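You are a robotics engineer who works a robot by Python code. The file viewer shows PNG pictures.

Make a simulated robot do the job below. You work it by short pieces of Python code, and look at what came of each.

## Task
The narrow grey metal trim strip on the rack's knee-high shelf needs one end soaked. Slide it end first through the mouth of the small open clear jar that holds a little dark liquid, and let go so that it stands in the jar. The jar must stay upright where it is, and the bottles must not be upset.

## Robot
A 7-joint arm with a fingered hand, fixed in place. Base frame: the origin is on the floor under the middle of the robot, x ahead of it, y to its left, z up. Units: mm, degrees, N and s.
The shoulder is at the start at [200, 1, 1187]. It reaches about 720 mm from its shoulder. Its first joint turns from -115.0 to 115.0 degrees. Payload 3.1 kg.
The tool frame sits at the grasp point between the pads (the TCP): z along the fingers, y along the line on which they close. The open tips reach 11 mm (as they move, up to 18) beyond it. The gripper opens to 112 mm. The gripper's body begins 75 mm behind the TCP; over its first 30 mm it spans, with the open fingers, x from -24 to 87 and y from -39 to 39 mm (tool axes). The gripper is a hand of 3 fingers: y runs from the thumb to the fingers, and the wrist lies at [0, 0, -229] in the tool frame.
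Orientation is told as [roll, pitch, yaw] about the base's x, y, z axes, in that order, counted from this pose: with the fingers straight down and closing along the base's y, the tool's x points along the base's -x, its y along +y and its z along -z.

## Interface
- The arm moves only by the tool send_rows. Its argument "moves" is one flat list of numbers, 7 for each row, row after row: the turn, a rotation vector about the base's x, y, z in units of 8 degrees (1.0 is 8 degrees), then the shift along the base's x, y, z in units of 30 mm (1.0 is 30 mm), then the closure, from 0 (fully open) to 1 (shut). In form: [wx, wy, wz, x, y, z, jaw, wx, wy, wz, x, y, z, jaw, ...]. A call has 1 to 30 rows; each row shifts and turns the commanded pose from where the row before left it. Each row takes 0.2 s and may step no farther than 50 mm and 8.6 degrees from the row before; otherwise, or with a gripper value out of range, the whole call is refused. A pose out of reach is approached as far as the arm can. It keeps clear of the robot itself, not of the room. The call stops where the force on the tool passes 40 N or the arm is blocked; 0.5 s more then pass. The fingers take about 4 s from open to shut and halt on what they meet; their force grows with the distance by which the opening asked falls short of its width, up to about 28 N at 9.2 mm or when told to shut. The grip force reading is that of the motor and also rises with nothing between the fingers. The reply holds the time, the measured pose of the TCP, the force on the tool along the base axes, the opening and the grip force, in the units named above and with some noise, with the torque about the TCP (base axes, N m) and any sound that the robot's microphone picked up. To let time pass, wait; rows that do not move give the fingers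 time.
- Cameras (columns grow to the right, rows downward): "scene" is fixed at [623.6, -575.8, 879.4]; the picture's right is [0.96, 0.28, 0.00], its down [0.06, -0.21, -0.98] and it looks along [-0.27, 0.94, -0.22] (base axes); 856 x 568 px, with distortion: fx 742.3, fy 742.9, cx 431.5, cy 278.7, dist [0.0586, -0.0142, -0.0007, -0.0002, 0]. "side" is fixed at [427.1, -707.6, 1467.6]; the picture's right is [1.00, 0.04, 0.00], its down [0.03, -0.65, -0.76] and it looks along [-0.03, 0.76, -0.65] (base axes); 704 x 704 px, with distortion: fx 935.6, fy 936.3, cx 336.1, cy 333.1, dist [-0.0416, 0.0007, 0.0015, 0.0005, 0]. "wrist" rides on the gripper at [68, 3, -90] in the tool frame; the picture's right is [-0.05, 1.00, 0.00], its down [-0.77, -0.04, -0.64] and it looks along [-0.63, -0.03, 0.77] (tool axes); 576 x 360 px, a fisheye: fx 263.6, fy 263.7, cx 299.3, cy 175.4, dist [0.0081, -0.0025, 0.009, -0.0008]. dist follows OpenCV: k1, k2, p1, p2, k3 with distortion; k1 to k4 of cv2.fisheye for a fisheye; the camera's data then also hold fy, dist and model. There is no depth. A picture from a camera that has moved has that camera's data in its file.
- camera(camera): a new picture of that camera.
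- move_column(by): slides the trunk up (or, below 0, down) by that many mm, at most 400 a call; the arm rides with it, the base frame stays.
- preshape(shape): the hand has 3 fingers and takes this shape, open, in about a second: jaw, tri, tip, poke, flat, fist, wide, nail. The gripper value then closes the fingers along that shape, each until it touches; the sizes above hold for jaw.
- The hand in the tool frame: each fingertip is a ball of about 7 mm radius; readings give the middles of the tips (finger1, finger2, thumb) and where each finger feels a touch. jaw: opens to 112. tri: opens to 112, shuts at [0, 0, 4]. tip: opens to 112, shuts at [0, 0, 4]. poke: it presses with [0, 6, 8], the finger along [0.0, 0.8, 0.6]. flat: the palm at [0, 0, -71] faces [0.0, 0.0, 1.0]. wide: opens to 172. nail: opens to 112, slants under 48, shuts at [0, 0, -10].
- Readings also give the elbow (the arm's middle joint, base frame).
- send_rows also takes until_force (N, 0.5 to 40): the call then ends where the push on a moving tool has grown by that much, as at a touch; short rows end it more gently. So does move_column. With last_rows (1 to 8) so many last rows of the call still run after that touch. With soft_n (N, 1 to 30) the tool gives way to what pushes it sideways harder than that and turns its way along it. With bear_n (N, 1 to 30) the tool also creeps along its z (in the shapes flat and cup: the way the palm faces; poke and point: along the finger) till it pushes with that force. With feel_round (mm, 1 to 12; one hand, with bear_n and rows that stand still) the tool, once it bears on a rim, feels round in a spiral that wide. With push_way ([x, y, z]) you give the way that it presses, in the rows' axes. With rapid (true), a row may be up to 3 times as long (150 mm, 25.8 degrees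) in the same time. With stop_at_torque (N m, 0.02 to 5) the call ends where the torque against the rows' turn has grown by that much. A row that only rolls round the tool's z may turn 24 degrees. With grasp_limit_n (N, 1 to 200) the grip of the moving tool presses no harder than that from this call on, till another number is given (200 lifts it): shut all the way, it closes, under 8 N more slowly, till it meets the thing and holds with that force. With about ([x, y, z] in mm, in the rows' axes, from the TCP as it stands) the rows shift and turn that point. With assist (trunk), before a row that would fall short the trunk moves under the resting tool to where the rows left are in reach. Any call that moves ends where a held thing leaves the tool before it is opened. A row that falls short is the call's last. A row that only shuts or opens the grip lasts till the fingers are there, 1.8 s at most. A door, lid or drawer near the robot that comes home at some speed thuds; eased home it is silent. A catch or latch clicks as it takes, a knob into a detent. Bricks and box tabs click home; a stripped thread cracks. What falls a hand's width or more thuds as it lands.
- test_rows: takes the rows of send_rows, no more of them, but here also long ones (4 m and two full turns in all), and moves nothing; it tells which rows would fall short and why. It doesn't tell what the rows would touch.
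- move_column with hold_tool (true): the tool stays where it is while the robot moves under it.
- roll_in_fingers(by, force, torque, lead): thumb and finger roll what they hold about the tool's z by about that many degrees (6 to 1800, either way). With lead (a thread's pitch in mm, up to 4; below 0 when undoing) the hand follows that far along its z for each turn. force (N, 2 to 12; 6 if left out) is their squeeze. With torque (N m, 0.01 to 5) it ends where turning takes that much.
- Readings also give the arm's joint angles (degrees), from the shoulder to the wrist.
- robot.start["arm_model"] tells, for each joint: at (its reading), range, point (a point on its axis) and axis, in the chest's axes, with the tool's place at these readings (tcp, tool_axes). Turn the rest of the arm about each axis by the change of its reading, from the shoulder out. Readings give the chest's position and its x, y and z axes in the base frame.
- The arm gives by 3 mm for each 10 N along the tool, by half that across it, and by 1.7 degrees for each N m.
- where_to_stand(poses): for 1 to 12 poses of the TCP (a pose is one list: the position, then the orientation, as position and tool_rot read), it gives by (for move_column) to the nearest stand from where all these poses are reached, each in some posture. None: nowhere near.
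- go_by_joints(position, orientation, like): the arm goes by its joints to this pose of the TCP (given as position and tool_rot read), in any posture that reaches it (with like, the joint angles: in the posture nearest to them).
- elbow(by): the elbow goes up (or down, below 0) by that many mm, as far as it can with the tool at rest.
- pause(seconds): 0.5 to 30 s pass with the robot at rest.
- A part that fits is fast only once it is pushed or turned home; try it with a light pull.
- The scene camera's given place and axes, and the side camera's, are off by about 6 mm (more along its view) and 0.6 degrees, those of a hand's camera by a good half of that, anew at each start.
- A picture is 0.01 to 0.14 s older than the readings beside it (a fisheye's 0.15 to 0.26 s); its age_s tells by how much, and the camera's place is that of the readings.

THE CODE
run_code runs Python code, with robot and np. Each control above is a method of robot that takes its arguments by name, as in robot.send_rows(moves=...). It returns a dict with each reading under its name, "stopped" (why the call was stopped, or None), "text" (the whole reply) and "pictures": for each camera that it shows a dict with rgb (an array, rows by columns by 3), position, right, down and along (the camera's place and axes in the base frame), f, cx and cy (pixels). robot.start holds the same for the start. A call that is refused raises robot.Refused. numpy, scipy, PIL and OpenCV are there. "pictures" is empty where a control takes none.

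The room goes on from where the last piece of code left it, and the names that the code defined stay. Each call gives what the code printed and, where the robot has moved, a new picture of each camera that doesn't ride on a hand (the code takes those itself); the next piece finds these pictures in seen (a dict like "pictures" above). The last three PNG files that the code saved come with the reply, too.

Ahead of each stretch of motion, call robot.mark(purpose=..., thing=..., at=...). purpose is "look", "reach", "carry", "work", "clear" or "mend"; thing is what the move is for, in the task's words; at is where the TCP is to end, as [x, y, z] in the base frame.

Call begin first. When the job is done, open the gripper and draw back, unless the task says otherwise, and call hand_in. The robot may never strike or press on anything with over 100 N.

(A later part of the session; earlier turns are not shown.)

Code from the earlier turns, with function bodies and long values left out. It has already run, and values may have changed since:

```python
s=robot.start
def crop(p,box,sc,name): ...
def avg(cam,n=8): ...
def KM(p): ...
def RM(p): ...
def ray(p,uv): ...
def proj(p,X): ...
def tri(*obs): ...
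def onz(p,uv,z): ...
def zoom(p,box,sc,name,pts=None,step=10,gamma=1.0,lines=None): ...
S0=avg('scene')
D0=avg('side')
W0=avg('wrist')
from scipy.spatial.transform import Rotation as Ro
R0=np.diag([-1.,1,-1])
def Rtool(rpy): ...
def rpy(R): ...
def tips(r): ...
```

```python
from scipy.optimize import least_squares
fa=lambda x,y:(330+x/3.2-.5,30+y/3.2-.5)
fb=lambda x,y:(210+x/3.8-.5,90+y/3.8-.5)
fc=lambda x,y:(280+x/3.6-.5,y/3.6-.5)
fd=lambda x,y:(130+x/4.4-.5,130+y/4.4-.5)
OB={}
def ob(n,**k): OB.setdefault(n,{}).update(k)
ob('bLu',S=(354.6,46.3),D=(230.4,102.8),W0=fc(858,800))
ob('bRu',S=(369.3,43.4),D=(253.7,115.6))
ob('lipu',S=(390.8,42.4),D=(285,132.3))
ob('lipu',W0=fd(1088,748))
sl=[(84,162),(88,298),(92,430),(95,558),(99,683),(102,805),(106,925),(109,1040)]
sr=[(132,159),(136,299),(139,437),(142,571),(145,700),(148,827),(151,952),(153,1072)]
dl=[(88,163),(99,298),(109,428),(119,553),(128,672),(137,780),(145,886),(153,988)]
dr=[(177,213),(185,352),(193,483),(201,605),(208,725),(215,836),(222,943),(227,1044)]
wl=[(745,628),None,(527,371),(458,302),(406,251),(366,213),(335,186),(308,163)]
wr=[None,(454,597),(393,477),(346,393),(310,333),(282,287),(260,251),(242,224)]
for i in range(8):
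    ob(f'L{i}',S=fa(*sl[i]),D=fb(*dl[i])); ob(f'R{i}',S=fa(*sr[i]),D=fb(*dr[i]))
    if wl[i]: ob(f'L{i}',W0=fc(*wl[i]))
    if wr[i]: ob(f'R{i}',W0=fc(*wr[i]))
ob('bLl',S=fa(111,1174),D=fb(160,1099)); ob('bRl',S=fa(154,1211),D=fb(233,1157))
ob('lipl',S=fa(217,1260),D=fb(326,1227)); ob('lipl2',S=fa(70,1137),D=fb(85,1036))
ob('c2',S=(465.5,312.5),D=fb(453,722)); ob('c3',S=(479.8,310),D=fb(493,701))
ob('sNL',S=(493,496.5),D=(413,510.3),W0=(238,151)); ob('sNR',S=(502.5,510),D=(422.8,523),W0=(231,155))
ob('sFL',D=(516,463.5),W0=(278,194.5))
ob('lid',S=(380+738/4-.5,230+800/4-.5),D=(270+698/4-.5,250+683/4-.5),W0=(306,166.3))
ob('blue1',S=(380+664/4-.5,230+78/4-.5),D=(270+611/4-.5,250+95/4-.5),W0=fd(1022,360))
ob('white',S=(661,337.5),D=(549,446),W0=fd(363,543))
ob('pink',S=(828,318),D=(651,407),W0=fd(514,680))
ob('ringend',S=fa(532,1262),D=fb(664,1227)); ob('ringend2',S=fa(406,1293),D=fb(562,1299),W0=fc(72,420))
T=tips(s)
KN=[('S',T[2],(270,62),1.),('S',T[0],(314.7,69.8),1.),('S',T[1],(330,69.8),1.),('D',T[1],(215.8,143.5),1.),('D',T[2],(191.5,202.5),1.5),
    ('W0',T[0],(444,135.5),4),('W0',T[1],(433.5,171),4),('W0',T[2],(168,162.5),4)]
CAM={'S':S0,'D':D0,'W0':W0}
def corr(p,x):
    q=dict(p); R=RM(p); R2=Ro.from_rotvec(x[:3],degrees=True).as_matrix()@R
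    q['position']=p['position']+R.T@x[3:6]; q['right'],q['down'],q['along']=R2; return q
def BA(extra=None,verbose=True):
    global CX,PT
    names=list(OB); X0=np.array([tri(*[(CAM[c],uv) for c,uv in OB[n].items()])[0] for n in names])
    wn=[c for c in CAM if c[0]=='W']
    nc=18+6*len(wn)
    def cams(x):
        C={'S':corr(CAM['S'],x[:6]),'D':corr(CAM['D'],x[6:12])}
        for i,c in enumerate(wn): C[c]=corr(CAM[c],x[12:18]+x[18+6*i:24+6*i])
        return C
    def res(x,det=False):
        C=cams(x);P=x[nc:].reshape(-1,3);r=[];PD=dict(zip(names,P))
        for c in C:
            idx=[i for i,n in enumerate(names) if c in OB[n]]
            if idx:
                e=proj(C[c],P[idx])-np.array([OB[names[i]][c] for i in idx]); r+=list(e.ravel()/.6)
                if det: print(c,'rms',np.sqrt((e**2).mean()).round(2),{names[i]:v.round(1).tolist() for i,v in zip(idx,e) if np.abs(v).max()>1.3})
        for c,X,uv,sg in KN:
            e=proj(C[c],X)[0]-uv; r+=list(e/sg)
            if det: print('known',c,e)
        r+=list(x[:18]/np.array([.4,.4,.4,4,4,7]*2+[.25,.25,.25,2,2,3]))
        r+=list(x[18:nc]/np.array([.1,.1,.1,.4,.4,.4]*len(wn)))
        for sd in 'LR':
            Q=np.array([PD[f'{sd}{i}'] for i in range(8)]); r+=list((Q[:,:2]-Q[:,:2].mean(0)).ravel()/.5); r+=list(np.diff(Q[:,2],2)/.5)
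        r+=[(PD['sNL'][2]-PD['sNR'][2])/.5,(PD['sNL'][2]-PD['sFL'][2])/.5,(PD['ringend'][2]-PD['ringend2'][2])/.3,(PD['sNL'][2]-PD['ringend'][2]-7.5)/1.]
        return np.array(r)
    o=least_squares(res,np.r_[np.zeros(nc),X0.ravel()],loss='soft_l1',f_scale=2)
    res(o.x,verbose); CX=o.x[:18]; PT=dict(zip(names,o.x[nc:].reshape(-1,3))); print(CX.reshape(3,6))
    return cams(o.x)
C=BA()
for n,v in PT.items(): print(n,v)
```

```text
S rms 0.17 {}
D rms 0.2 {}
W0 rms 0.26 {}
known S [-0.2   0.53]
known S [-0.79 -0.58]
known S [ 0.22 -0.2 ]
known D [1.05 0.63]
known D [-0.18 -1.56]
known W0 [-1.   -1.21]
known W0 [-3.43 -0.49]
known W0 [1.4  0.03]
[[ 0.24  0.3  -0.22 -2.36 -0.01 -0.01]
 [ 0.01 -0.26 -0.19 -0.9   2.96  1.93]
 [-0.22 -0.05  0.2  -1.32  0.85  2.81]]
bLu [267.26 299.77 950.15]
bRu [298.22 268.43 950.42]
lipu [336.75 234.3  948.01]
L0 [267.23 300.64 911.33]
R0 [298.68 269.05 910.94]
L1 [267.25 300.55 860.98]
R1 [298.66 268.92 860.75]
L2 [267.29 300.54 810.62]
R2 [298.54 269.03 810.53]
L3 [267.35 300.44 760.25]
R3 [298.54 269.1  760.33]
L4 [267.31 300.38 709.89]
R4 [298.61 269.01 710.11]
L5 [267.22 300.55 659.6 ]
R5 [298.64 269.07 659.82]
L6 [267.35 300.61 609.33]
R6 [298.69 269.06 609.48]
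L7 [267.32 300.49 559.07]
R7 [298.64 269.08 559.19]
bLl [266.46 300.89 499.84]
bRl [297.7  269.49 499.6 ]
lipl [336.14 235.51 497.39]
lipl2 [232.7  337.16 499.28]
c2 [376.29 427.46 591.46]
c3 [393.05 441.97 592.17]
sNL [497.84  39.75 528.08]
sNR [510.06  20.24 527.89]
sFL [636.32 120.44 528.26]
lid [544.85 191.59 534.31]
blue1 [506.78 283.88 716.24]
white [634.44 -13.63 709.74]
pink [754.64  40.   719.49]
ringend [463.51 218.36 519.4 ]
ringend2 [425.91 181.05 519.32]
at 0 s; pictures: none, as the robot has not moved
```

```python
S,D,Wc=C['S'],C['D'],C['W0']
print('mouth',tri((S,(492,297.5)),(D,(365.6,293))))
print('liquid top',tri((S,(491.3,361.3)),(D,(364.4,339.5))))
zs=519.7
print('edge',[onz(S,uv,zs) for uv in[(480,473.3),(505,493.3),(534,516.5),(562,539)]],[onz(D,uv,zs) for uv in[(400,485),(424,503.7),(469,539),fb(275,1152)]])
# rack frame: a along the front (to the right), b inward
e0=onz(D,fb(275,1152),zs); e1=onz(D,(469,539),zs); A=(e1-e0)/np.linalg.norm(e1-e0); B=np.array([-A[1],A[0],0]); print(A,B,np.degrees(np.arctan2(B[1],B[0])))
O=np.array([e0[0],e0[1],0]); Z=np.array([0,0,1.])
def rk(X): X=np.array(X,float); return np.stack([(X-O)@A,(X-O)@B,X[...,2]],-1)
def bs(a,b,z): return O+a*A+b*B+z*Z
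def onb(p,uv,b=0):
    o,d=ray(p,uv); return o+d*(b-(o-O)@B)/(d@B)
for n in['bRu','lipu','lipl','R3','sNL','sNR','sFL','lid','blue1','white','pink','c2','c3']: print(n,rk(PT[n]))
print('upper lip bottom',rk(onb(S,(380,58.5))),rk(onb(S,(419,53))),rk(onb(D,(299,151))),'top',rk(onb(D,(299,123))))
print('lower lip bottom',rk(onb(S,(480,506.5))),rk(onb(S,(517,539))),rk(onb(D,(400,505))))
print('post right edge',rk(onb(S,(379.5,100),-2)),rk(onb(D,(268,150),-2)))
print('jar',rk(tri((S,(492,297.5)),(D,(365.6,293)))[0]))
print('spray collar',rk(tri((S,fa(302,800)),(D,fb(387,800)))[0]), 'head back',rk(tri((S,fa(368,750)),(D,fb(438,712)))[0]),'nozzle',rk(tri((S,fa(222,737)),(D,fb(322,787)))[0]), 'top',rk(tri((S,fa(318,703)),(D,fb(395,697)))[0]))
print('tag',rk(tri((S,fa(211,727)),(D,fb(311,790)))[0]),rk(tri((S,fa(214,918)),(D,fb(318,950)))[0]))
print('green cap',rk(tri((S,(679,192)),(Wc,fd(845,718)))[0]))
print('blue2',rk(tri((D,(483,266)),(Wc,fd(1044,478)))[0]))
def circ(c,r,z): t=np.linspace(0,2*np.pi,40); return np.stack([c[0]+r*np.cos(t),c[1]+r*np.sin(t),np.full(40,z)],1)
J=tri((S,(492,297.5)),(D,(365.6,293)))[0]
L=[circ(J,19,J[2]),circ(J,32,zs+2),circ(J,32,J[2]-40)]
zoom(S,(450,280,540,405),9,'a.png',lines=L)
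zoom(D,(325,270,405,380),10,'b.png',lines=L)
```

```text
mouth (array([433.31, 334.77, 640.4 ]), [0.0, 0.0])
liquid top (array([433.59, 333.2 , 554.37]), [0.2, 0.2])
edge [array([472.52,  96.15, 519.7 ]), array([504.13,  64.16, 519.7 ]), array([536.85,  31.09, 519.7 ]), array([565.05,   2.51, 519.7 ])] [array([483.08,  86.81, 519.7 ]), array([513.19,  57.  , 519.7 ]), array([566.69,   3.59, 519.7 ]), array([316.17, 252.48, 519.7 ])]
[ 0.71 -0.7   0.  ] [0.7  0.71 0.  ] 45.18702085389767
bRu [-23.98  -1.35 950.42]
lipu [ 27.41   1.6  948.01]
lipl [ 26.13   2.03 497.39]
R3 [-24.22  -0.64 760.33]
sNL [278.81 -22.87 528.08]
sNR [301.23 -28.11 527.89]
sFL [320.18 131.97 528.26]
lid [205.14 117.97 534.31]
blue1 [113.1  156.61 716.24]
white [413.33  35.53 709.74]
pink [460.81 158.3  719.49]
c2 [-80.67 166.5  591.46]
c3 [-79.02 188.6  592.17]
upper lip bottom [  1.37  -0.   932.53] [ 95.93  -0.   932.74] [ 52.96   0.   935.41] top [ 54.27  -0.   970.77]
lower lip bottom [220.53  -0.   482.65] [285.3    0.   481.87] [237.7   -0.   481.19]
post right edge [  1.88  -2.   887.19] [  0.01  -2.   915.52]
jar [ 25.1  140.93 640.4 ]
spray collar [ 14.71  47.21 673.01] head back [  2.49  83.4  686.61] nozzle [ 22.32  10.23 703.12] top [  7.08  58.65 708.64]
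tag [ 25.53   3.44 707.85] [ 24.93   3.98 634.57]
green cap [261.62 206.56 794.1 ]
blue2 [155.91 230.43 712.26]
at 0 s; pictures: a.png, b.png
```

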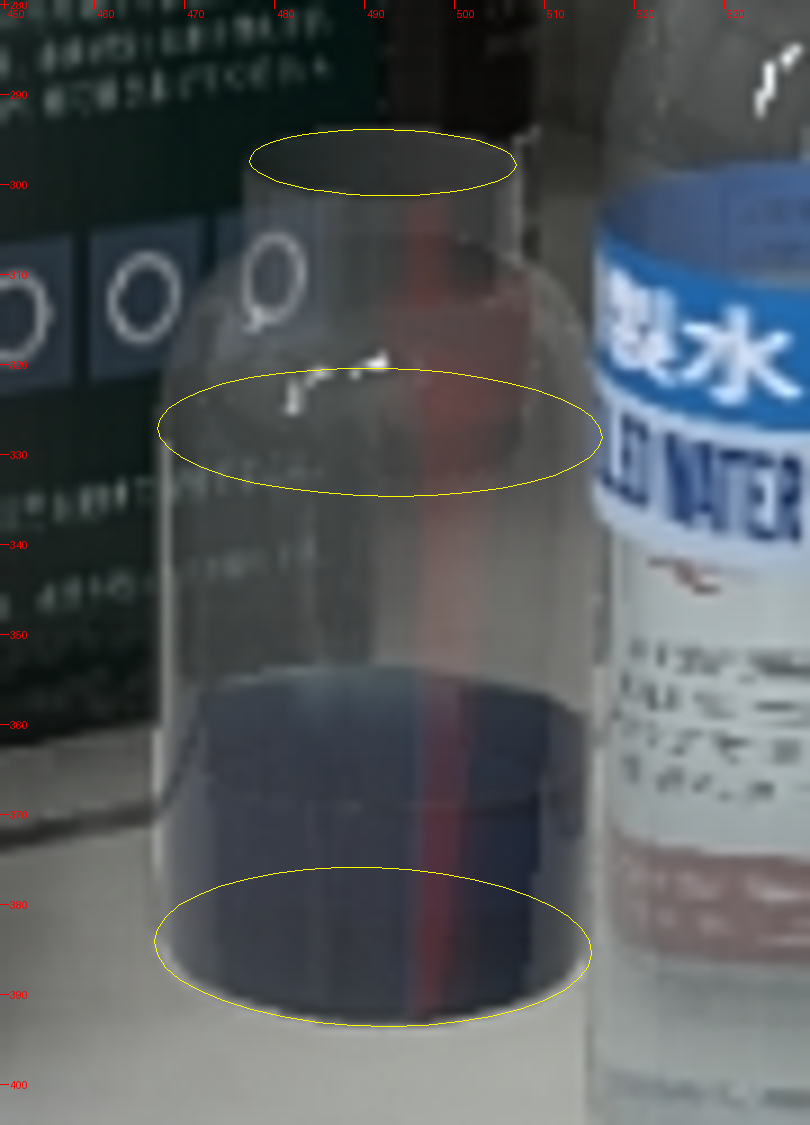

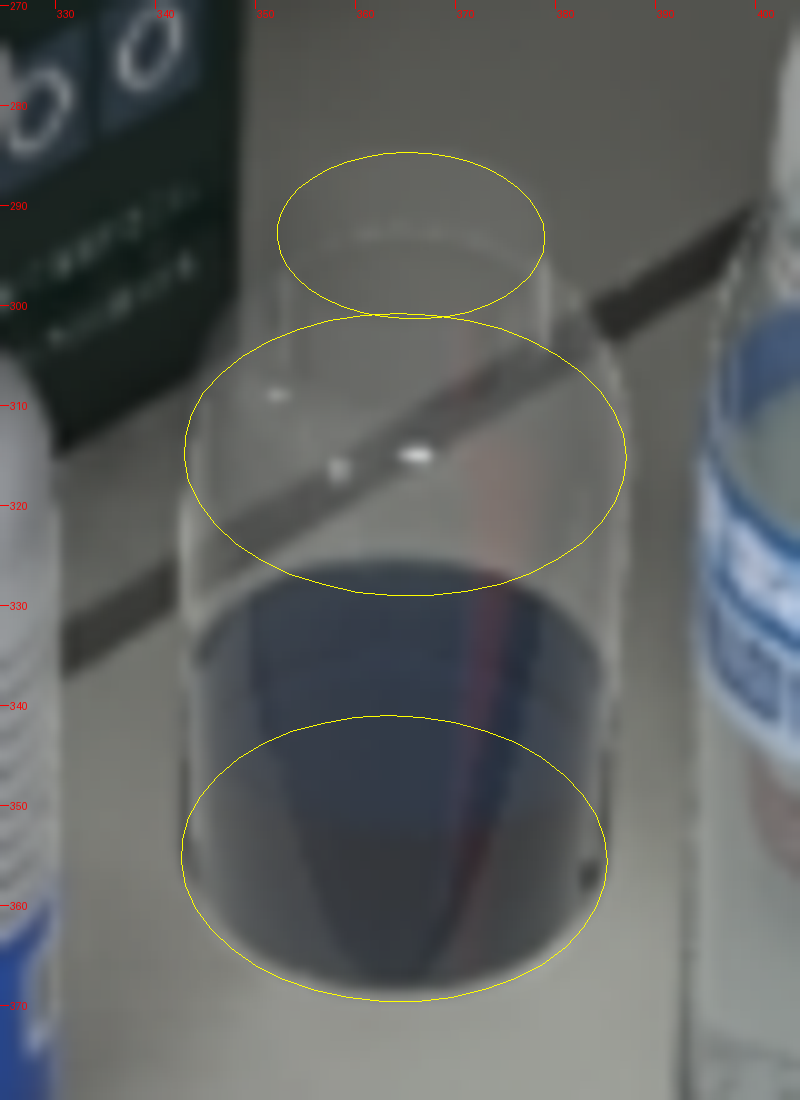

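```python
print('chair hub',onz(Wc,(80,37),100),'wheels',onz(Wc,(141,62),30),onz(Wc,(92,88),30))
for z in(450,500,600,700,800,900): print(z,onz(D,(20,636),z),onz(D,(110,665),z),onz(D,(150,700),z),'|',onz(Wc,(76,55),z),onz(Wc,(50,10),z),onz(Wc,(45,68),z))
print('base rim',tri((S,(160,553)),(D,(110,508))))
AM=s['arm_model']
def fk(q,chest):
    R=np.eye(3);t=np.zeros(3);P=[];AX=[]
    for i in range(7):
        p=np.array(AM['point'][i]);a=np.array(AM['axis'][i]);a=a/np.linalg.norm(a)
        P.append(R@p+t);AX.append(R@a)
        Ri=Ro.from_rotvec(a*np.radians(q[i]-AM['at'][i])).as_matrix()
        t=R@(p-Ri@p)+t;R=R@Ri
    return R@np.array(AM['tcp'])+t+chest,R@np.array(AM['tool_axes']).T,np.array(P)+chest,np.array(AX)
lo,hi=np.array(AM['range']).T
def ik(p,R,chest,q0,q1=None):
    def f(q):
        a,b,_,_=fk(q,chest); r=np.r_[a-p,Ro.from_matrix(b@R.T).as_rotvec()*300,(q-q0)*.003]
        return r if q1 is None else np.r_[r,q[0]-q1]
    o=least_squares(f,np.clip(q0,lo+.1,hi-.1),bounds=(lo,hi)); return o.x,np.linalg.norm(o.fun[:6])
d=PT['sFL']-PT['sNL'];d[2]=0;print(np.linalg.norm(d));d/=np.linalg.norm(d);n=np.cross(Z,d)
N0=(PT['sNL']+PT['sNR'])/2;N0[2]=524
Rg=Rtool([90,0,10]); Pg=N0+14*d+3.5*n-4*Rg[:,2]; print(Pg,rk(Pg))
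def Rins(head,p):
    h=np.array([np.cos(np.radians(head)),np.sin(np.radians(head)),0]);z=h*np.cos(np.radians(p))-Z*np.sin(np.radians(p));x=h*np.sin(np.radians(p))+Z*np.cos(np.radians(p))
    return np.stack([x,np.cross(z,x),z],1)
Ppre=Pg-25*Rg[:,2]-30*B
poses=[(Ppre,Rg),(Pg,Rg),(np.r_[J[:2],800],Rins(92,17)),(np.r_[J[:2],671],Rins(92,20))]
print(robot.where_to_stand(poses=[list(map(float,np.r_[p,rpy(R)])) for p,R in poses])['text'])
for cz in(740,700,660):
    q=np.array([20,0,60,70,90,90,0.])
    for p,R in poses:
        q,e=ik(p,R,np.array([1.6,2.5,cz]),q); _,_,P,_=fk(q,np.array([1.6,2.5,cz])); print(cz,q.round(0),round(e,1),'elbow',P[3].round(0),'wrist rk',rk(P[5]).round(0))
```

```text
chair hub [ 162.5 -702.1  100. ] wheels [ 352.48 -470.07   30.  ] [ 412.58 -795.05   30.  ]
450 [  22.2  -108.11  450.  ] [ 140.08 -141.58  450.  ] [ 195.34 -183.25  450.  ] | [ 211.01 -393.54  450.  ] [  64.77 -446.51  450.  ] [ 211.3  -543.37  450.  ]
500 [  42.12 -137.69  500.  ] [ 154.19 -169.51  500.  ] [ 206.72 -209.13  500.  ] | [ 208.27 -341.64  500.  ] [  74.99 -389.92  500.  ] [ 208.54 -478.2   500.  ]
600 [  81.96 -196.85  600.  ] [ 182.4  -225.38  600.  ] [ 229.49 -260.89  600.  ] | [ 202.8  -237.85  600.  ] [  95.44 -276.73  600.  ] [ 203.01 -347.84  600.  ]
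700 [ 121.8  -256.02  700.  ] [ 210.62 -281.24  700.  ] [ 252.26 -312.64  700.  ] | [ 197.33 -134.06  700.  ] [ 115.89 -163.55  700.  ] [ 197.49 -217.49  700.  ]
800 [ 161.64 -315.19  800.  ] [ 238.84 -337.11  800.  ] [ 275.03 -364.4   800.  ] | [191.85 -30.26 800.  ] [136.34 -50.37 800.  ] [191.96 -87.14 800.  ]
900 [ 201.48 -374.35  900.  ] [ 267.05 -392.97  900.  ] [ 297.79 -416.15  900.  ] | [186.38  73.53 900.  ] [156.79  62.81 900.  ] [186.44  43.21 900.  ]
base rim (array([ 39.59, 177.25, 317.76]), [16.8, 16.8])
160.27232935258422
[514.98  36.13 524.  ] [293.52 -13.37 524.  ]
by: -600.0
740 [  45.  -25.   98.   42.   66.  109. -143.] 0.0 elbow [ 375. -176.  675.] wrist rk [ 501. -190.  524.]
740 [  41.  -27.   97.   43.   71.  105. -143.] 0.0 elbow [ 389. -148.  677.] wrist rk [ 481. -145.  524.]
740 [ 32. -69.  20. 100.  91.  52. -25.] 0.0 elbow [268. -10. 951.] wrist rk [185.  -9. 867.]
740 [ 37. -75.  38. 104. 105.  53. -50.] 0.0 elbow [308.  18. 906.] wrist rk [182.  -6. 749.]
700 [  48.  -29.   87.   55.   67.  108. -145.] 0.0 elbow [ 379. -181.  680.] wrist rk [ 501. -190.  524.]
700 [  44.  -31.   86.   56.   71.  104. -144.] 0.0 elbow [ 392. -151.  682.] wrist rk [ 481. -145.  524.]
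700 [ 28. -63.  15.  97.  84.  53. -15.] 0.0 elbow [259. -13. 920.] wrist rk [185.  -9. 867.]
700 [ 34. -71.  30. 106. 100.  52. -43.] 0.0 elbow [294.  10. 888.] wrist rk [182.  -6. 749.]
660 [  49.  -30.   77.   63.   67.  108. -144.] 0.0 elbow [ 377. -181.  679.] wrist rk [ 501. -190.  524.]
660 [  45.  -32.   77.   64.   72.  104. -143.] 0.0 elbow [ 390. -152.  680.] wrist rk [ 481. -145.  524.]
660 [ 23. -57.  10.  93.  78.  56.  -5.] 0.0 elbow [252. -12. 886.] wrist rk [185.  -9. 867.]
660 [ 29. -65.  22. 107.  95.  51. -34.] 0.0 elbow [281.   3. 865.] wrist rk [182.  -6. 749.]
at 0 s; pictures: scene, side
```

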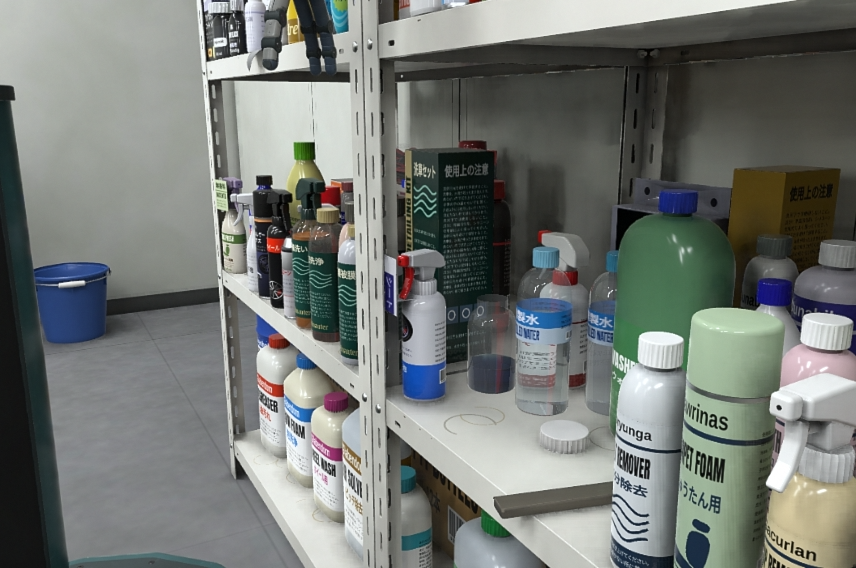

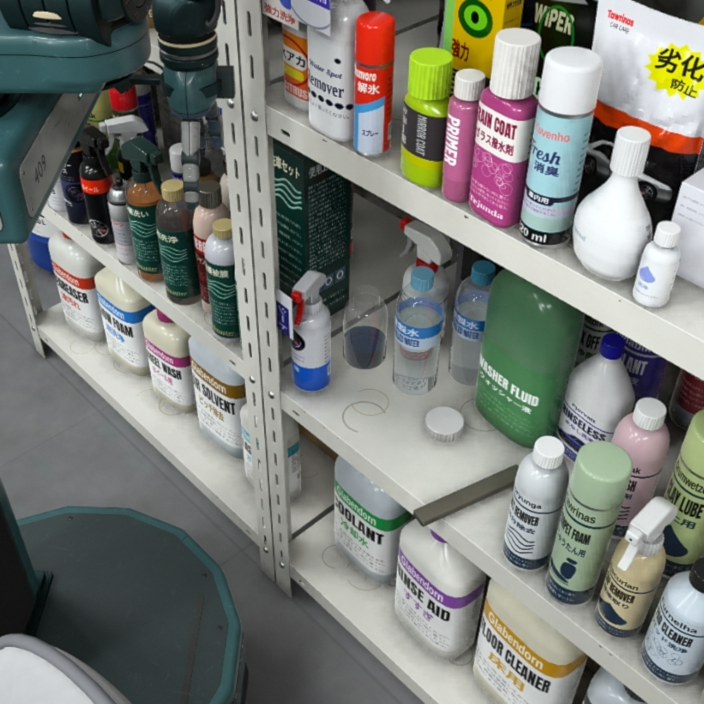

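```python
ch=np.array([1.6,2.5,676.])
q=np.array(s['joint angles']);p0=np.array(s['position'])-[0,0,400];Rs=Rtool(s['tool_rot'])
for dz in np.linspace(0,130,14)[1:]:
    q,e=ik(p0,Rs,np.array([1.6,2.5,806-dz]),q)
print(q,e); qa=q.copy()
def slerp(Ra,Rb,t): return Ro.from_rotvec(Ro.from_matrix(Rb@Ra.T).as_rotvec()*t).as_matrix()@Ra
sm=lambda t:(lambda u:u*u*(3-2*u))(np.clip(t,0,1))
def handpts(w):
    h=w/2+7
    P=[[x,sg*(h+7),z] for x in(-17,17) for sg in(-1,1) for z in(14,-18)]
    P+=[[x,y,z] for x in(-28,87) for y in(-39,39) for z in(-75,-105)]
    P+=[[x,y,z] for x in(-48,35) for y in(-35,35) for z in(-125,-175)]
    return np.array(P,float)
for t in np.linspace(0,1,17)[1:]:
    u=sm(t);p=p0+(Ppre-p0)*u-B*15*np.sin(np.pi*u);R=slerp(Rs,Rg,u)
    q,e=ik(p,R,ch,q); H=rk(p+handpts(112-68*t)@R.T)
    print(round(t,2),q.round(0),round(e,1),H[:,1].max().round(0),H[:,2].min().round(0))
print(robot.test_rows(moves=[0,0,0,0,-1,0,0]))
```

```text
[ -0.11 -76.86  -1.01 142.6    0.14  38.66 -13.15] 1.4128817132296852e-05
0.06 [  1. -77.  -2. 143.   1.  38. -15.] 0.0 -34.0 512.0
0.12 [  4. -77.  -3. 145.   3.  35. -20.] 0.0 -36.0 508.0
0.19 [ 12. -79.  -4. 147.   8.  30. -30.] 0.0 -37.0 503.0
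0.25 [ 23. -81.  -3. 147.  20.  26. -50.] 0.0 -39.0 498.0
0.31 [ 34. -81.   0. 146.  40.  25. -81.] 0.0 -42.0 491.0
0.38 [  47.  -80.    7.  143.   58.   30. -111.] 0.0 -44.0 486.0
0.44 [  55.  -75.   15.  138.   67.   39. -131.] 0.0 -46.0 481.0
0.5 [  60.  -69.   24.  131.   68.   49. -143.] 0.0 -47.0 477.0
0.56 [  62.  -62.   33.  122.   67.   60. -149.] 0.0 -47.0 475.0
0.62 [  62.  -56.   43.  112.   65.   70. -152.] 0.0 -46.0 475.0
0.69 [  60.  -50.   52.  101.   64.   79. -153.] 0.0 -44.0 476.0
0.75 [  57.  -44.   61.   90.   64.   88. -152.] 0.0 -42.0 478.0
0.81 [  54.  -38.   68.   80.   64.   96. -150.] 0.0 -40.0 480.0
0.88 [  51.  -33.   75.   70.   65.  102. -148.] 0.0 -38.0 483.0
0.94 [  48.  -30.   79.   64.   66.  106. -146.] 0.0 -36.0 486.0
1.0 [  47.  -28.   81.   61.   66.  107. -145.] 0.0 -36.0 485.0
{'stopped': None, 'text': "would fall short: row 1 (row 1: the arm would meet the robot's body; short by 28.0 mm and 0.0 degrees; the last pose is in reach with the trunk moved by 50.0 mm; with assist the robot looks for a place from which the rows are in reach)\nfingertips at the last pose, as now bent (base frame): [[234.0, 221.0, 922.0], [254.0, 221.0, 922.0], [244.0, 96.0, 923.0]]", 'would fall short': "row 1 (row 1: the arm would meet the robot's body; short by 28.0 mm and 0.0 degrees; the last pose is in reach with the trunk moved by 50.0 mm; with assist the robot looks for a place from which the rows are in reach)", 'fingertips at the last pose, as now bent (base frame)': [[234.0, 221.0, 922.0], [254.0, 221.0, 922.0], [244.0, 96.0, 923.0]], 'pictures': {}}
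at 0 s; pictures: scene, side
```

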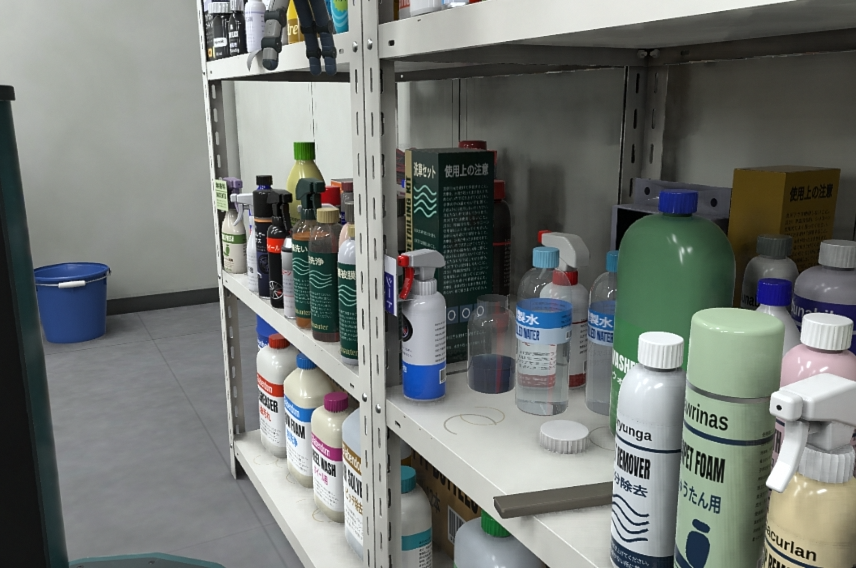

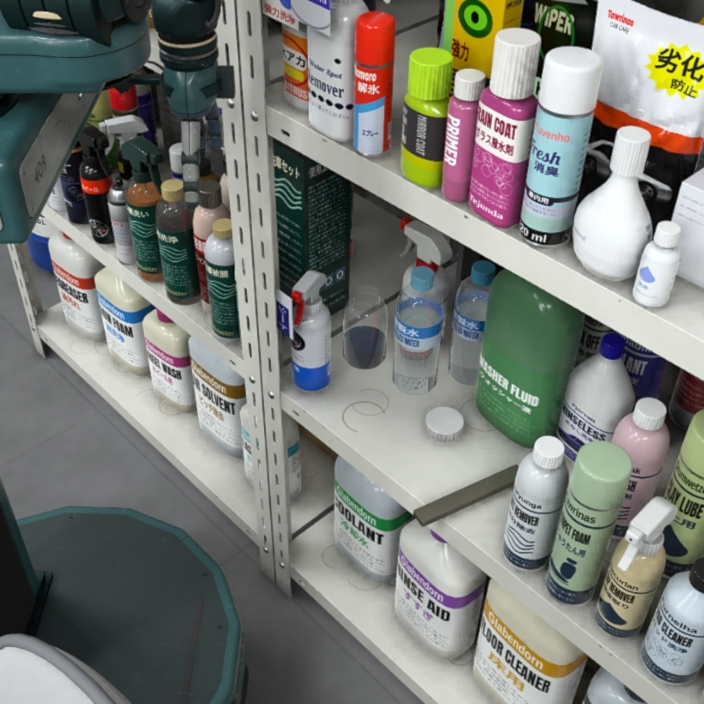

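```python
def show(r):
    for k in r:
        if k not in('pictures','text','chest axes'): print(k,':',r[k])
def mkrows(p,R,path):
    rows=[]
    for p2,R2,j in path:
        rows+=list(Ro.from_matrix(R2@R.T).as_rotvec(degrees=True)/8)+list((p2-p)/30)+[j]; p,R=p2,R2
    return [float(x) for x in rows]
robot.mark(purpose='reach',thing='grey metal trim strip',at=[float(x) for x in Pg.round()])
r=robot.move_column(by=-400); show(r)
r1=r;S1=avg('scene');D1=avg('side');W1=avg('wrist')
zoom(W1,(0,0,576,360),2,'w.png',step=50)
```

```text
stopped : None
time_s : 5.0
position : [245.7, 189.8, 527.7]
tool_rot : [-0.1, 0.2, 0.0]
wrist_force : [0.0, -0.4, -0.8]
ft_torque : [-0.03, 0.01, 0.0]
width : 112.2
finger_force : 0.0
shape : jaw
fingertips : [[10.1, 61.8, 4.4], [-10.8, 61.1, 5.1], [0.0, -62.7, 4.0]]
joint angles : [0.4, -77.4, 34.4, 145.4, 13.9, 0.1, -27.0]
elbow : [236.1, 156.5, 984.3]
trunk travel left (down, up) : [-384.0, 606.0]
chest position : [1.1, 1.3, 808.7]
at 5 s; pictures: scene, side, w.png
```

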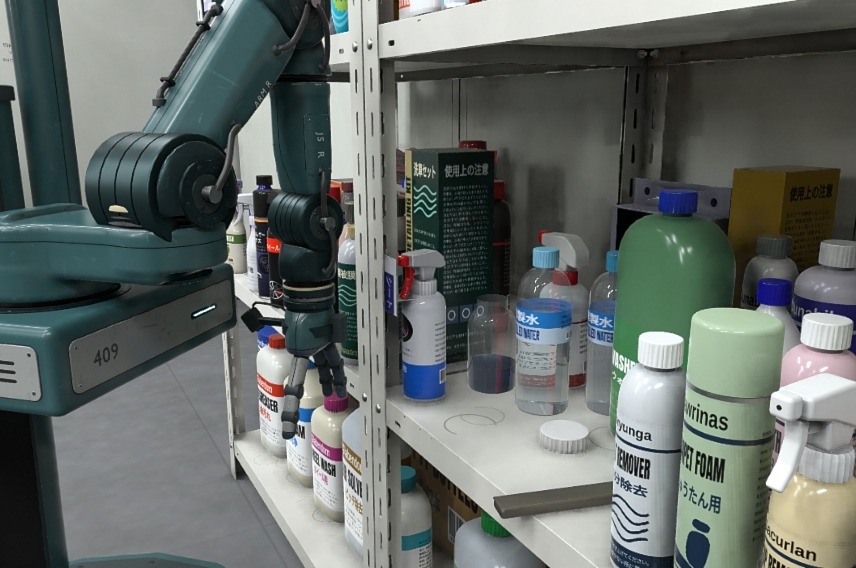

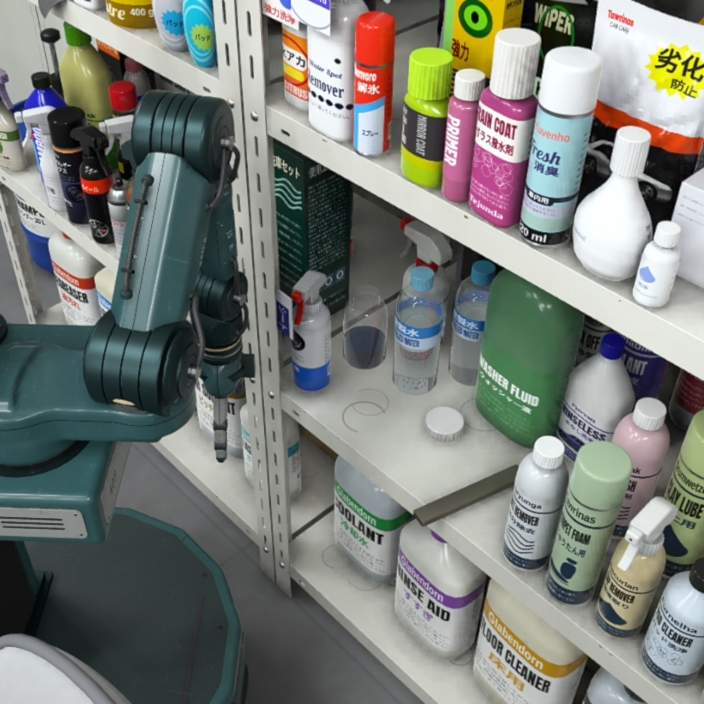

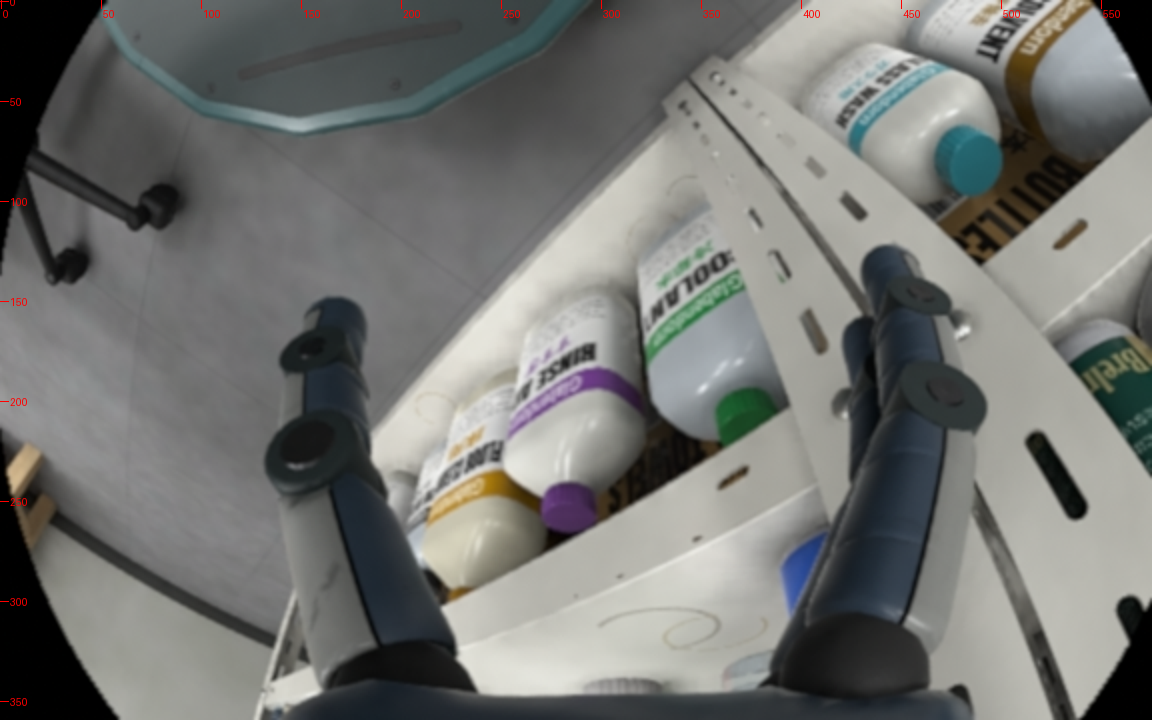

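```python
def cS(p): return corr(p,CX[:6])
def cD(p): return corr(p,CX[6:12])
def cW(p): return corr(p,CX[12:18])
_,_,P,_=fk(np.array(r['joint angles']),np.array(r['chest position']))
zoom(cS(S1),(230,170,370,450),4.5,'a.png',pts=np.r_[tips(r),P],gamma=.6,step=20)
zoom(cD(D1),(180,350,270,480),9,'b.png',pts=tips(r),gamma=.7)
zoom(cS(S1),(270,360,360,450),11,'c.png',pts=tips(r),gamma=.7)
print(proj(cS(S1),tips(r)),proj(cD(D1),tips(r)))
print({k:proj(cW(W1),PT[k])[0] for k in['lipl','lipl2','bLl','bRl','L7','ringend','ringend2']})
print('platform',tri((S,(50,360)),(D,(100,508))))
```

```text
[[327.24 390.93]
 [342.06 393.31]
 [289.65 431.06]] [[225.88 389.98]
 [240.32 391.06]
 [221.98 454.9 ]]
{'lipl': array([368.59, 236.94]), 'lipl2': array([534.38, 117.97]), 'bLl': array([478.98, 161.78]), 'bRl': array([425.32, 200.08]), 'L7': array([527.38, 234.53]), 'ringend': array([336.55, 323.09]), 'ringend2': array([300.58, 312.28])}
platform (array([152.47, -93.34, 676.81]), [4.9, 4.9])
at 5 s; pictures: a.png, b.png, c.png
```

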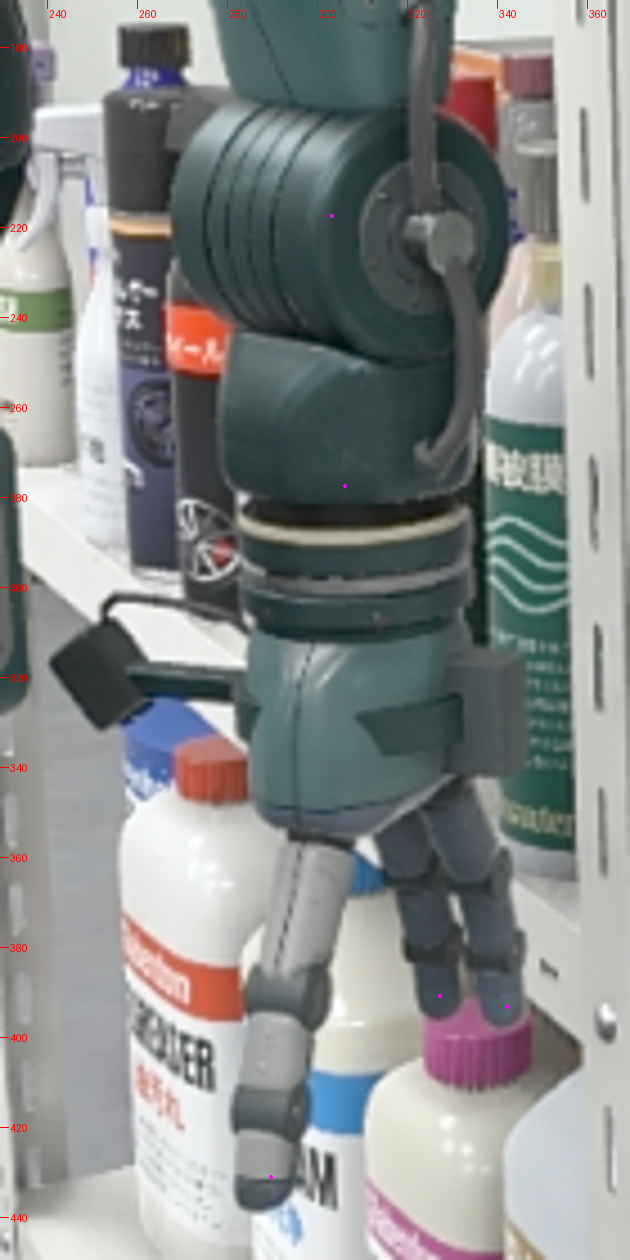

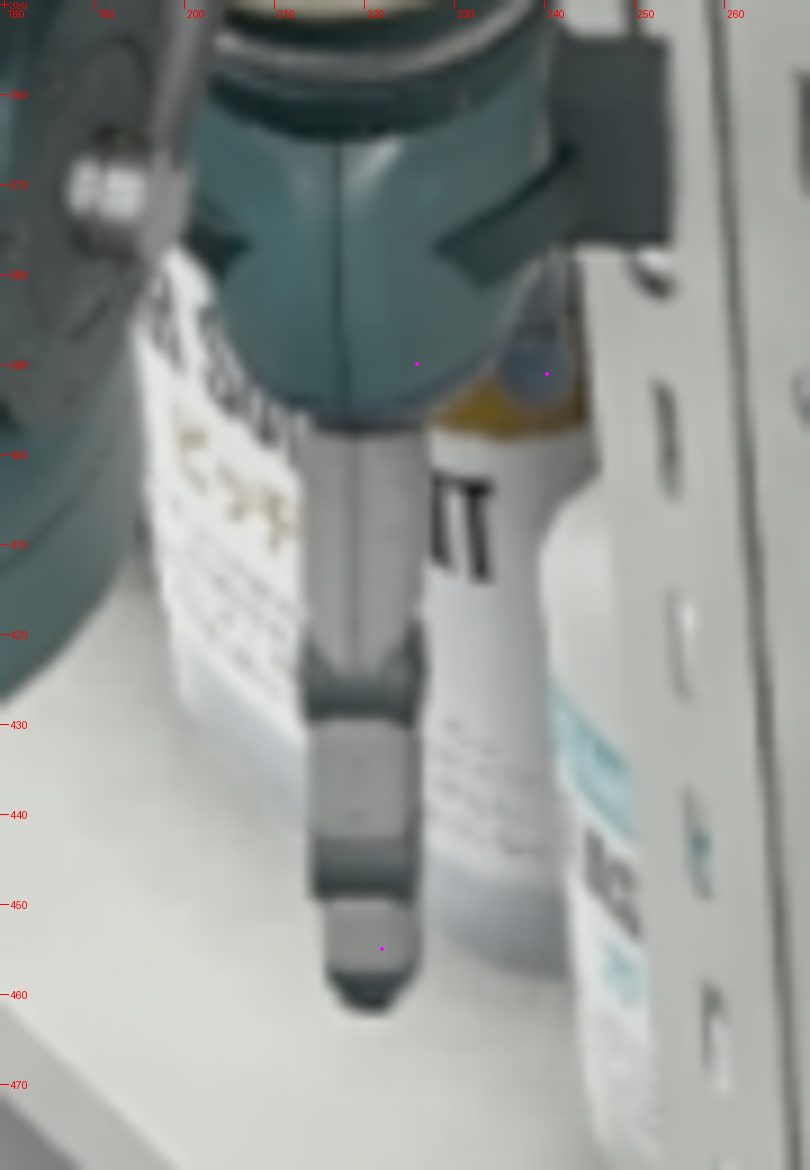

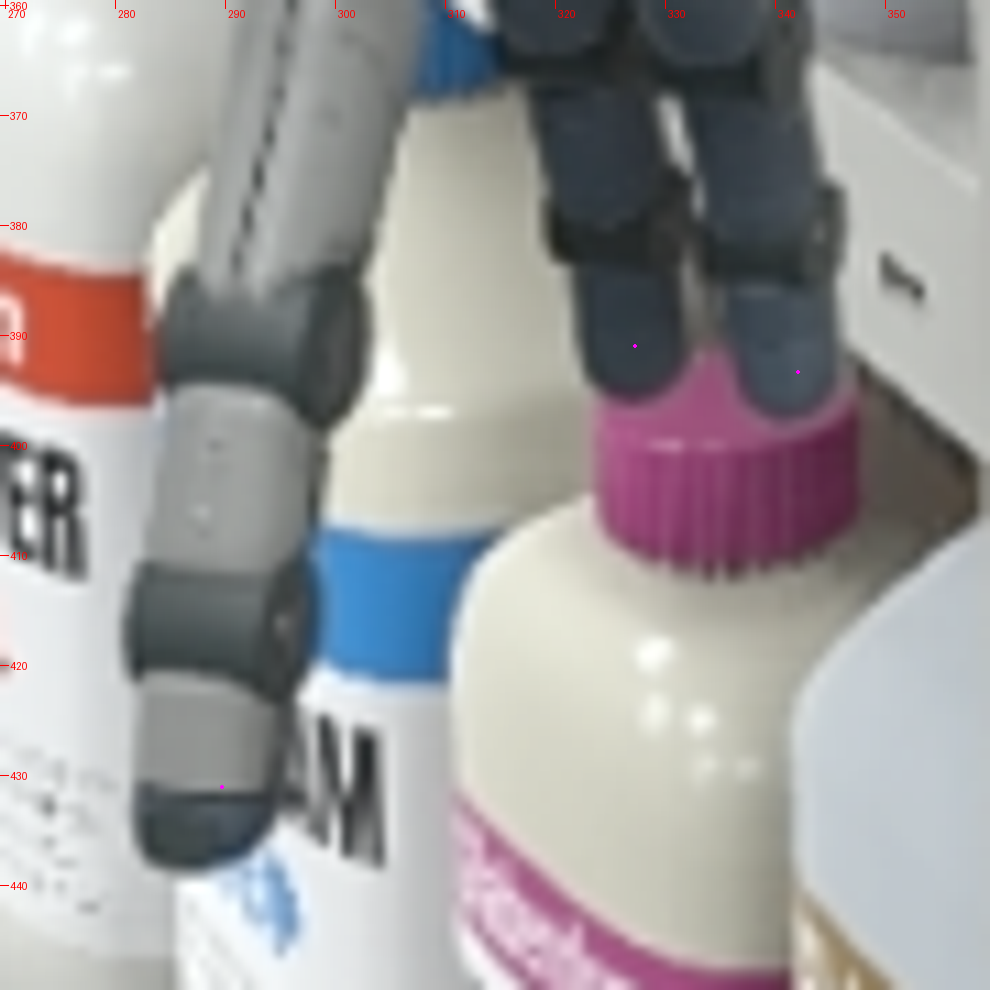

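```python
T=tips(r1)
KN+=[('S',T[0],(327,391.1),.8),('S',T[1],(340.9,393),.8),('S',T[2],(288.3,431.8),1.),('D',T[1],(239,390.3),1.),('D',T[2],(221,455.3),1.2)]
CAM['W1']=W1
fw=lambda x,y:(x/2-.5,y/2-.5)
ob('lipl',W1=fw(734,477));ob('lipl2',W1=fw(1070,235));ob('L7',W1=fw(1056,475));ob('ringend2',W1=fw(599,627))
C=BA();S,D=C['S'],C['D']
for k in['sNL','sNR','sFL','ringend','L0','L7']: print(k,PT[k])
print('mouth',tri((S,(492,297.5)),(D,(365.6,293))))
r=robot.move_column(by=-130,hold_tool=True); show(r)
pc=np.array(r['position']);Rc=Rtool(r['tool_rot'])
def swing(pc,Rc,N=22):
    path=[]
    for t in np.linspace(0,1,N+1)[1:]:
        u=sm(t/.9); v=sm((t-.1)/.9)
        path.append((pc+(Ppre-pc)*u-B*12*np.sin(np.pi*u),slerp(Rc,Rg,v),.64*min(1,t*1.3)))
    return path
path=swing(pc,Rc); q=np.array(r['joint angles']);ch=np.array(r['chest position'])
for p,R,j in path:
    q,e=ik(p,R,ch,q); H=rk(p+handpts(112*(1-j))@R.T); print(q.round(0),round(e,1),H[:,1].max().round(0))
print(robot.test_rows(moves=mkrows(pc,Rc,path))['text'])
```

```text
S rms 0.19 {}
D rms 0.2 {}
W0 rms 0.27 {}
W1 rms 0.16 {}
known S [-0.58  0.47]
known S [-1.09 -0.63]
known S [-0.07 -0.24]
known D [0.65 0.47]
known D [-0.62 -1.65]
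known W0 [-0.31 -2.36]
known W0 [-2.84 -1.33]
known W0 [ 0.45 -1.05]
known S [-0.26 -0.07]
known S [0.66 0.41]
known S [ 0.77 -0.61]
known D [0.77 0.72]
known D [ 0.41 -0.39]
[[ 0.25  0.28 -0.17 -2.09 -0.38  0.39]
 [ 0.04 -0.3  -0.16 -1.17  2.48  2.64]
 [-0.18 -0.03  0.24 -0.94  1.22  3.66]]
sNL [498.43  39.53 528.7 ]
sNR [510.63  20.05 528.5 ]
sFL [636.78 120.18 528.88]
ringend [464.17 217.8  520.08]
L0 [267.79 300.24 911.29]
L7 [268.15 299.98 559.93]
mouth (array([433.89, 334.21, 640.82]), [0.0, 0.0])
stopped : None
time_s : 8.4
position : [245.4, 190.2, 527.2]
tool_rot : [-0.1, 0.2, 0.0]
wrist_force : [0.1, -0.1, -0.5]
ft_torque : [-0.03, -0.02, 0.04]
width : 112.2
finger_force : 0.0
shape : jaw
fingertips : [[10.1, 61.8, 4.4], [-10.8, 61.1, 5.1], [0.0, -62.7, 4.0]]
joint angles : [0.4, -77.5, -0.4, 143.4, 0.0, 37.1, -13.0]
elbow : [208.0, 29.5, 915.8]
trunk travel left (down, up) : [-256.0, 734.0]
chest position : [0.8, 0.4, 681.4]
[  1. -77.   0. 143.   0.  37. -14.] 0.0 -34.0
[  2. -76.   0. 143.   0.  37. -16.] 0.0 -35.0
[  4. -75.  -0. 143.   1.  37. -19.] 0.0 -36.0
[  7. -75.  -1. 144.   2.  35. -24.] 0.0 -38.0
[ 12. -74.  -2. 146.   5.  32. -33.] 0.0 -40.0
[ 18. -73.  -2. 146.  12.  30. -46.] 0.0 -41.0
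[ 25. -72.  -0. 146.  22.  28. -64.] 0.0 -41.0
[ 34. -71.   4. 143.  35.  28. -86.] 0.0 -42.0
[  42.  -69.    9.  139.   47.   32. -106.] 0.0 -42.0
[  49.  -66.   15.  135.   55.   38. -122.] 0.0 -42.0
[  53.  -62.   22.  129.   58.   45. -133.] 0.0 -41.0
[  55.  -57.   29.  122.   60.   54. -140.] 0.0 -40.0
[  56.  -52.   37.  114.   60.   62. -144.] 0.0 -39.0
[  55.  -47.   44.  106.   60.   70. -147.] 0.0 -38.0
[  54.  -42.   52.   97.   60.   78. -148.] 0.0 -36.0
[  52.  -38.   59.   88.   60.   85. -148.] 0.0 -35.0
[  50.  -34.   65.   80.   61.   92. -148.] 0.0 -35.0
[  48.  -30.   71.   73.   62.   98. -147.] 0.0 -34.0
[  47.  -28.   76.   67.   63.  102. -147.] 0.0 -34.0
[  45.  -26.   79.   64.   65.  105. -146.] 0.0 -35.0
[  45.  -25.   81.   62.   65.  107. -147.] 0.0 -36.0
[  45.  -25.   81.   62.   66.  107. -147.] 0.0 -36.0
every row is in reach
fingertips at the last pose, as now bent (base frame): [[486.0, -8.0, 586.0], [506.0, -4.0, 586.0], [496.0, -7.0, 461.0]]
at 8 s; pictures: scene, side
```

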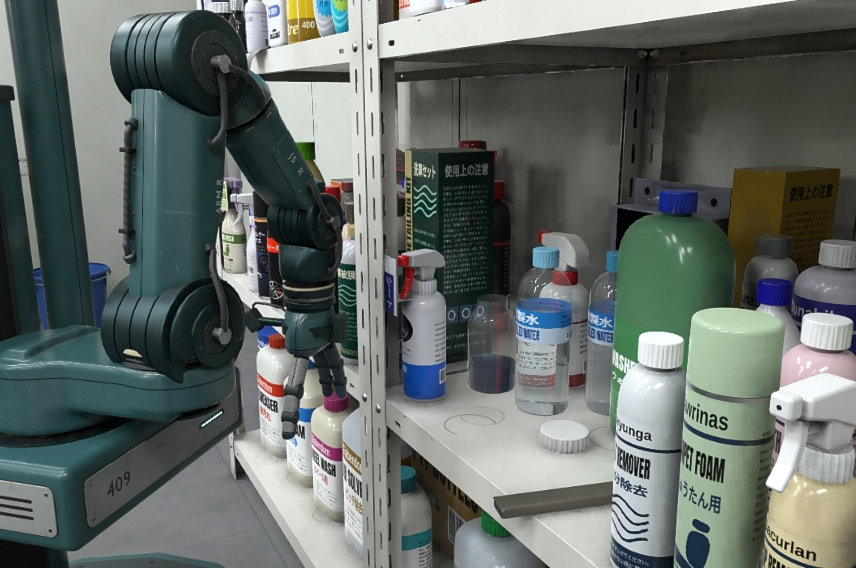

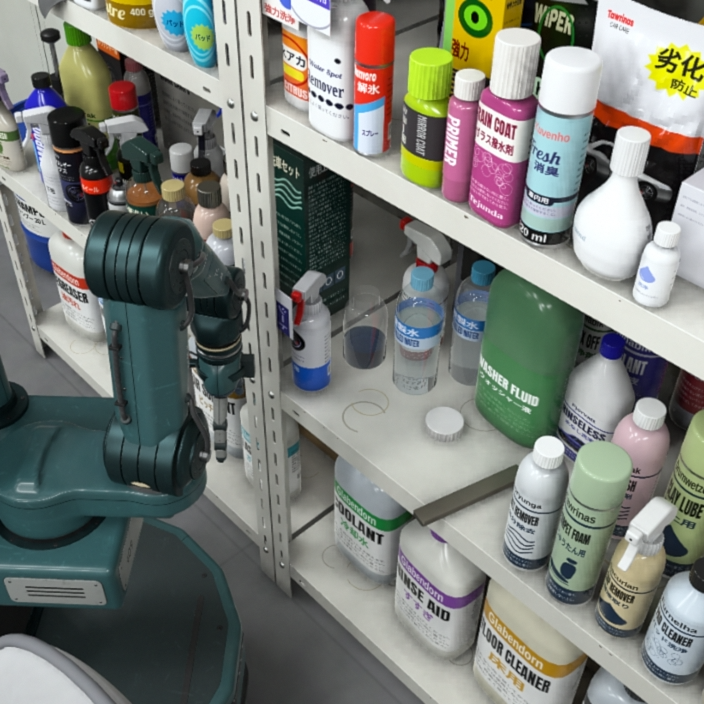

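```python
r=robot.send_rows(moves=mkrows(pc,Rc,path)); show(r)
r2=r;S2=avg('scene');D2=avg('side');W2=avg('wrist')
d=PT['sFL']-PT['sNL'];d[2]=0;d/=np.linalg.norm(d);n=np.cross(Z,d)
N0=(PT['sNL']+PT['sNR'])/2;N0[2]=524.4
def boxl(N,d,n,L=160,w=23,h=8):
    u=np.cross(d,n);c=lambda i,j,k:N+i*L*d+j*w/2*n+k*h/2*u
    E=[(c(0,j,k),c(1,j,k)) for j in(-1,1) for k in(-1,1)]+[(c(i,-1,k),c(i,1,k)) for i in(0,1) for k in(-1,1)]+[(c(i,j,-1),c(i,j,1)) for i in(0,1) for j in(-1,1)]
    return [np.linspace(a,b,12) for a,b in E]
L=boxl(N0,d,n)
zoom(cW(W2),(190,60,410,260),5,'w.png',step=20,lines=L,pts=tips(r))
zoom(cD(D2),(370,450,540,600),6,'b.png',lines=L,pts=tips(r))
print(Ppre)
```

```text
stopped : None
time_s : 13.3
position : [496.4, -10.6, 523.7]
tool_rot : [90.0, 0.1, 9.9]
wrist_force : [-0.6, -0.2, -0.2]
ft_torque : [0.02, 0.0, -0.03]
width : 40.0
finger_force : 0.1
shape : jaw
fingertips : [[10.1, 26.9, 3.8], [-9.8, 26.3, 4.1], [-0.6, -27.6, 3.7]]
joint angles : [49.1, -30.3, 81.0, 60.7, 66.8, 107.3, -145.2]
elbow : [378.1, -180.2, 682.6]
joints allow a turn about the tool's z of : [320.0, -60.0]
trunk travel left (down, up) : [-256.0, 734.0]
chest position : [0.9, 0.1, 678.3]
[498.17  -9.77 524.  ]
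at 13 s; pictures: scene, side, w.png, b.png
```

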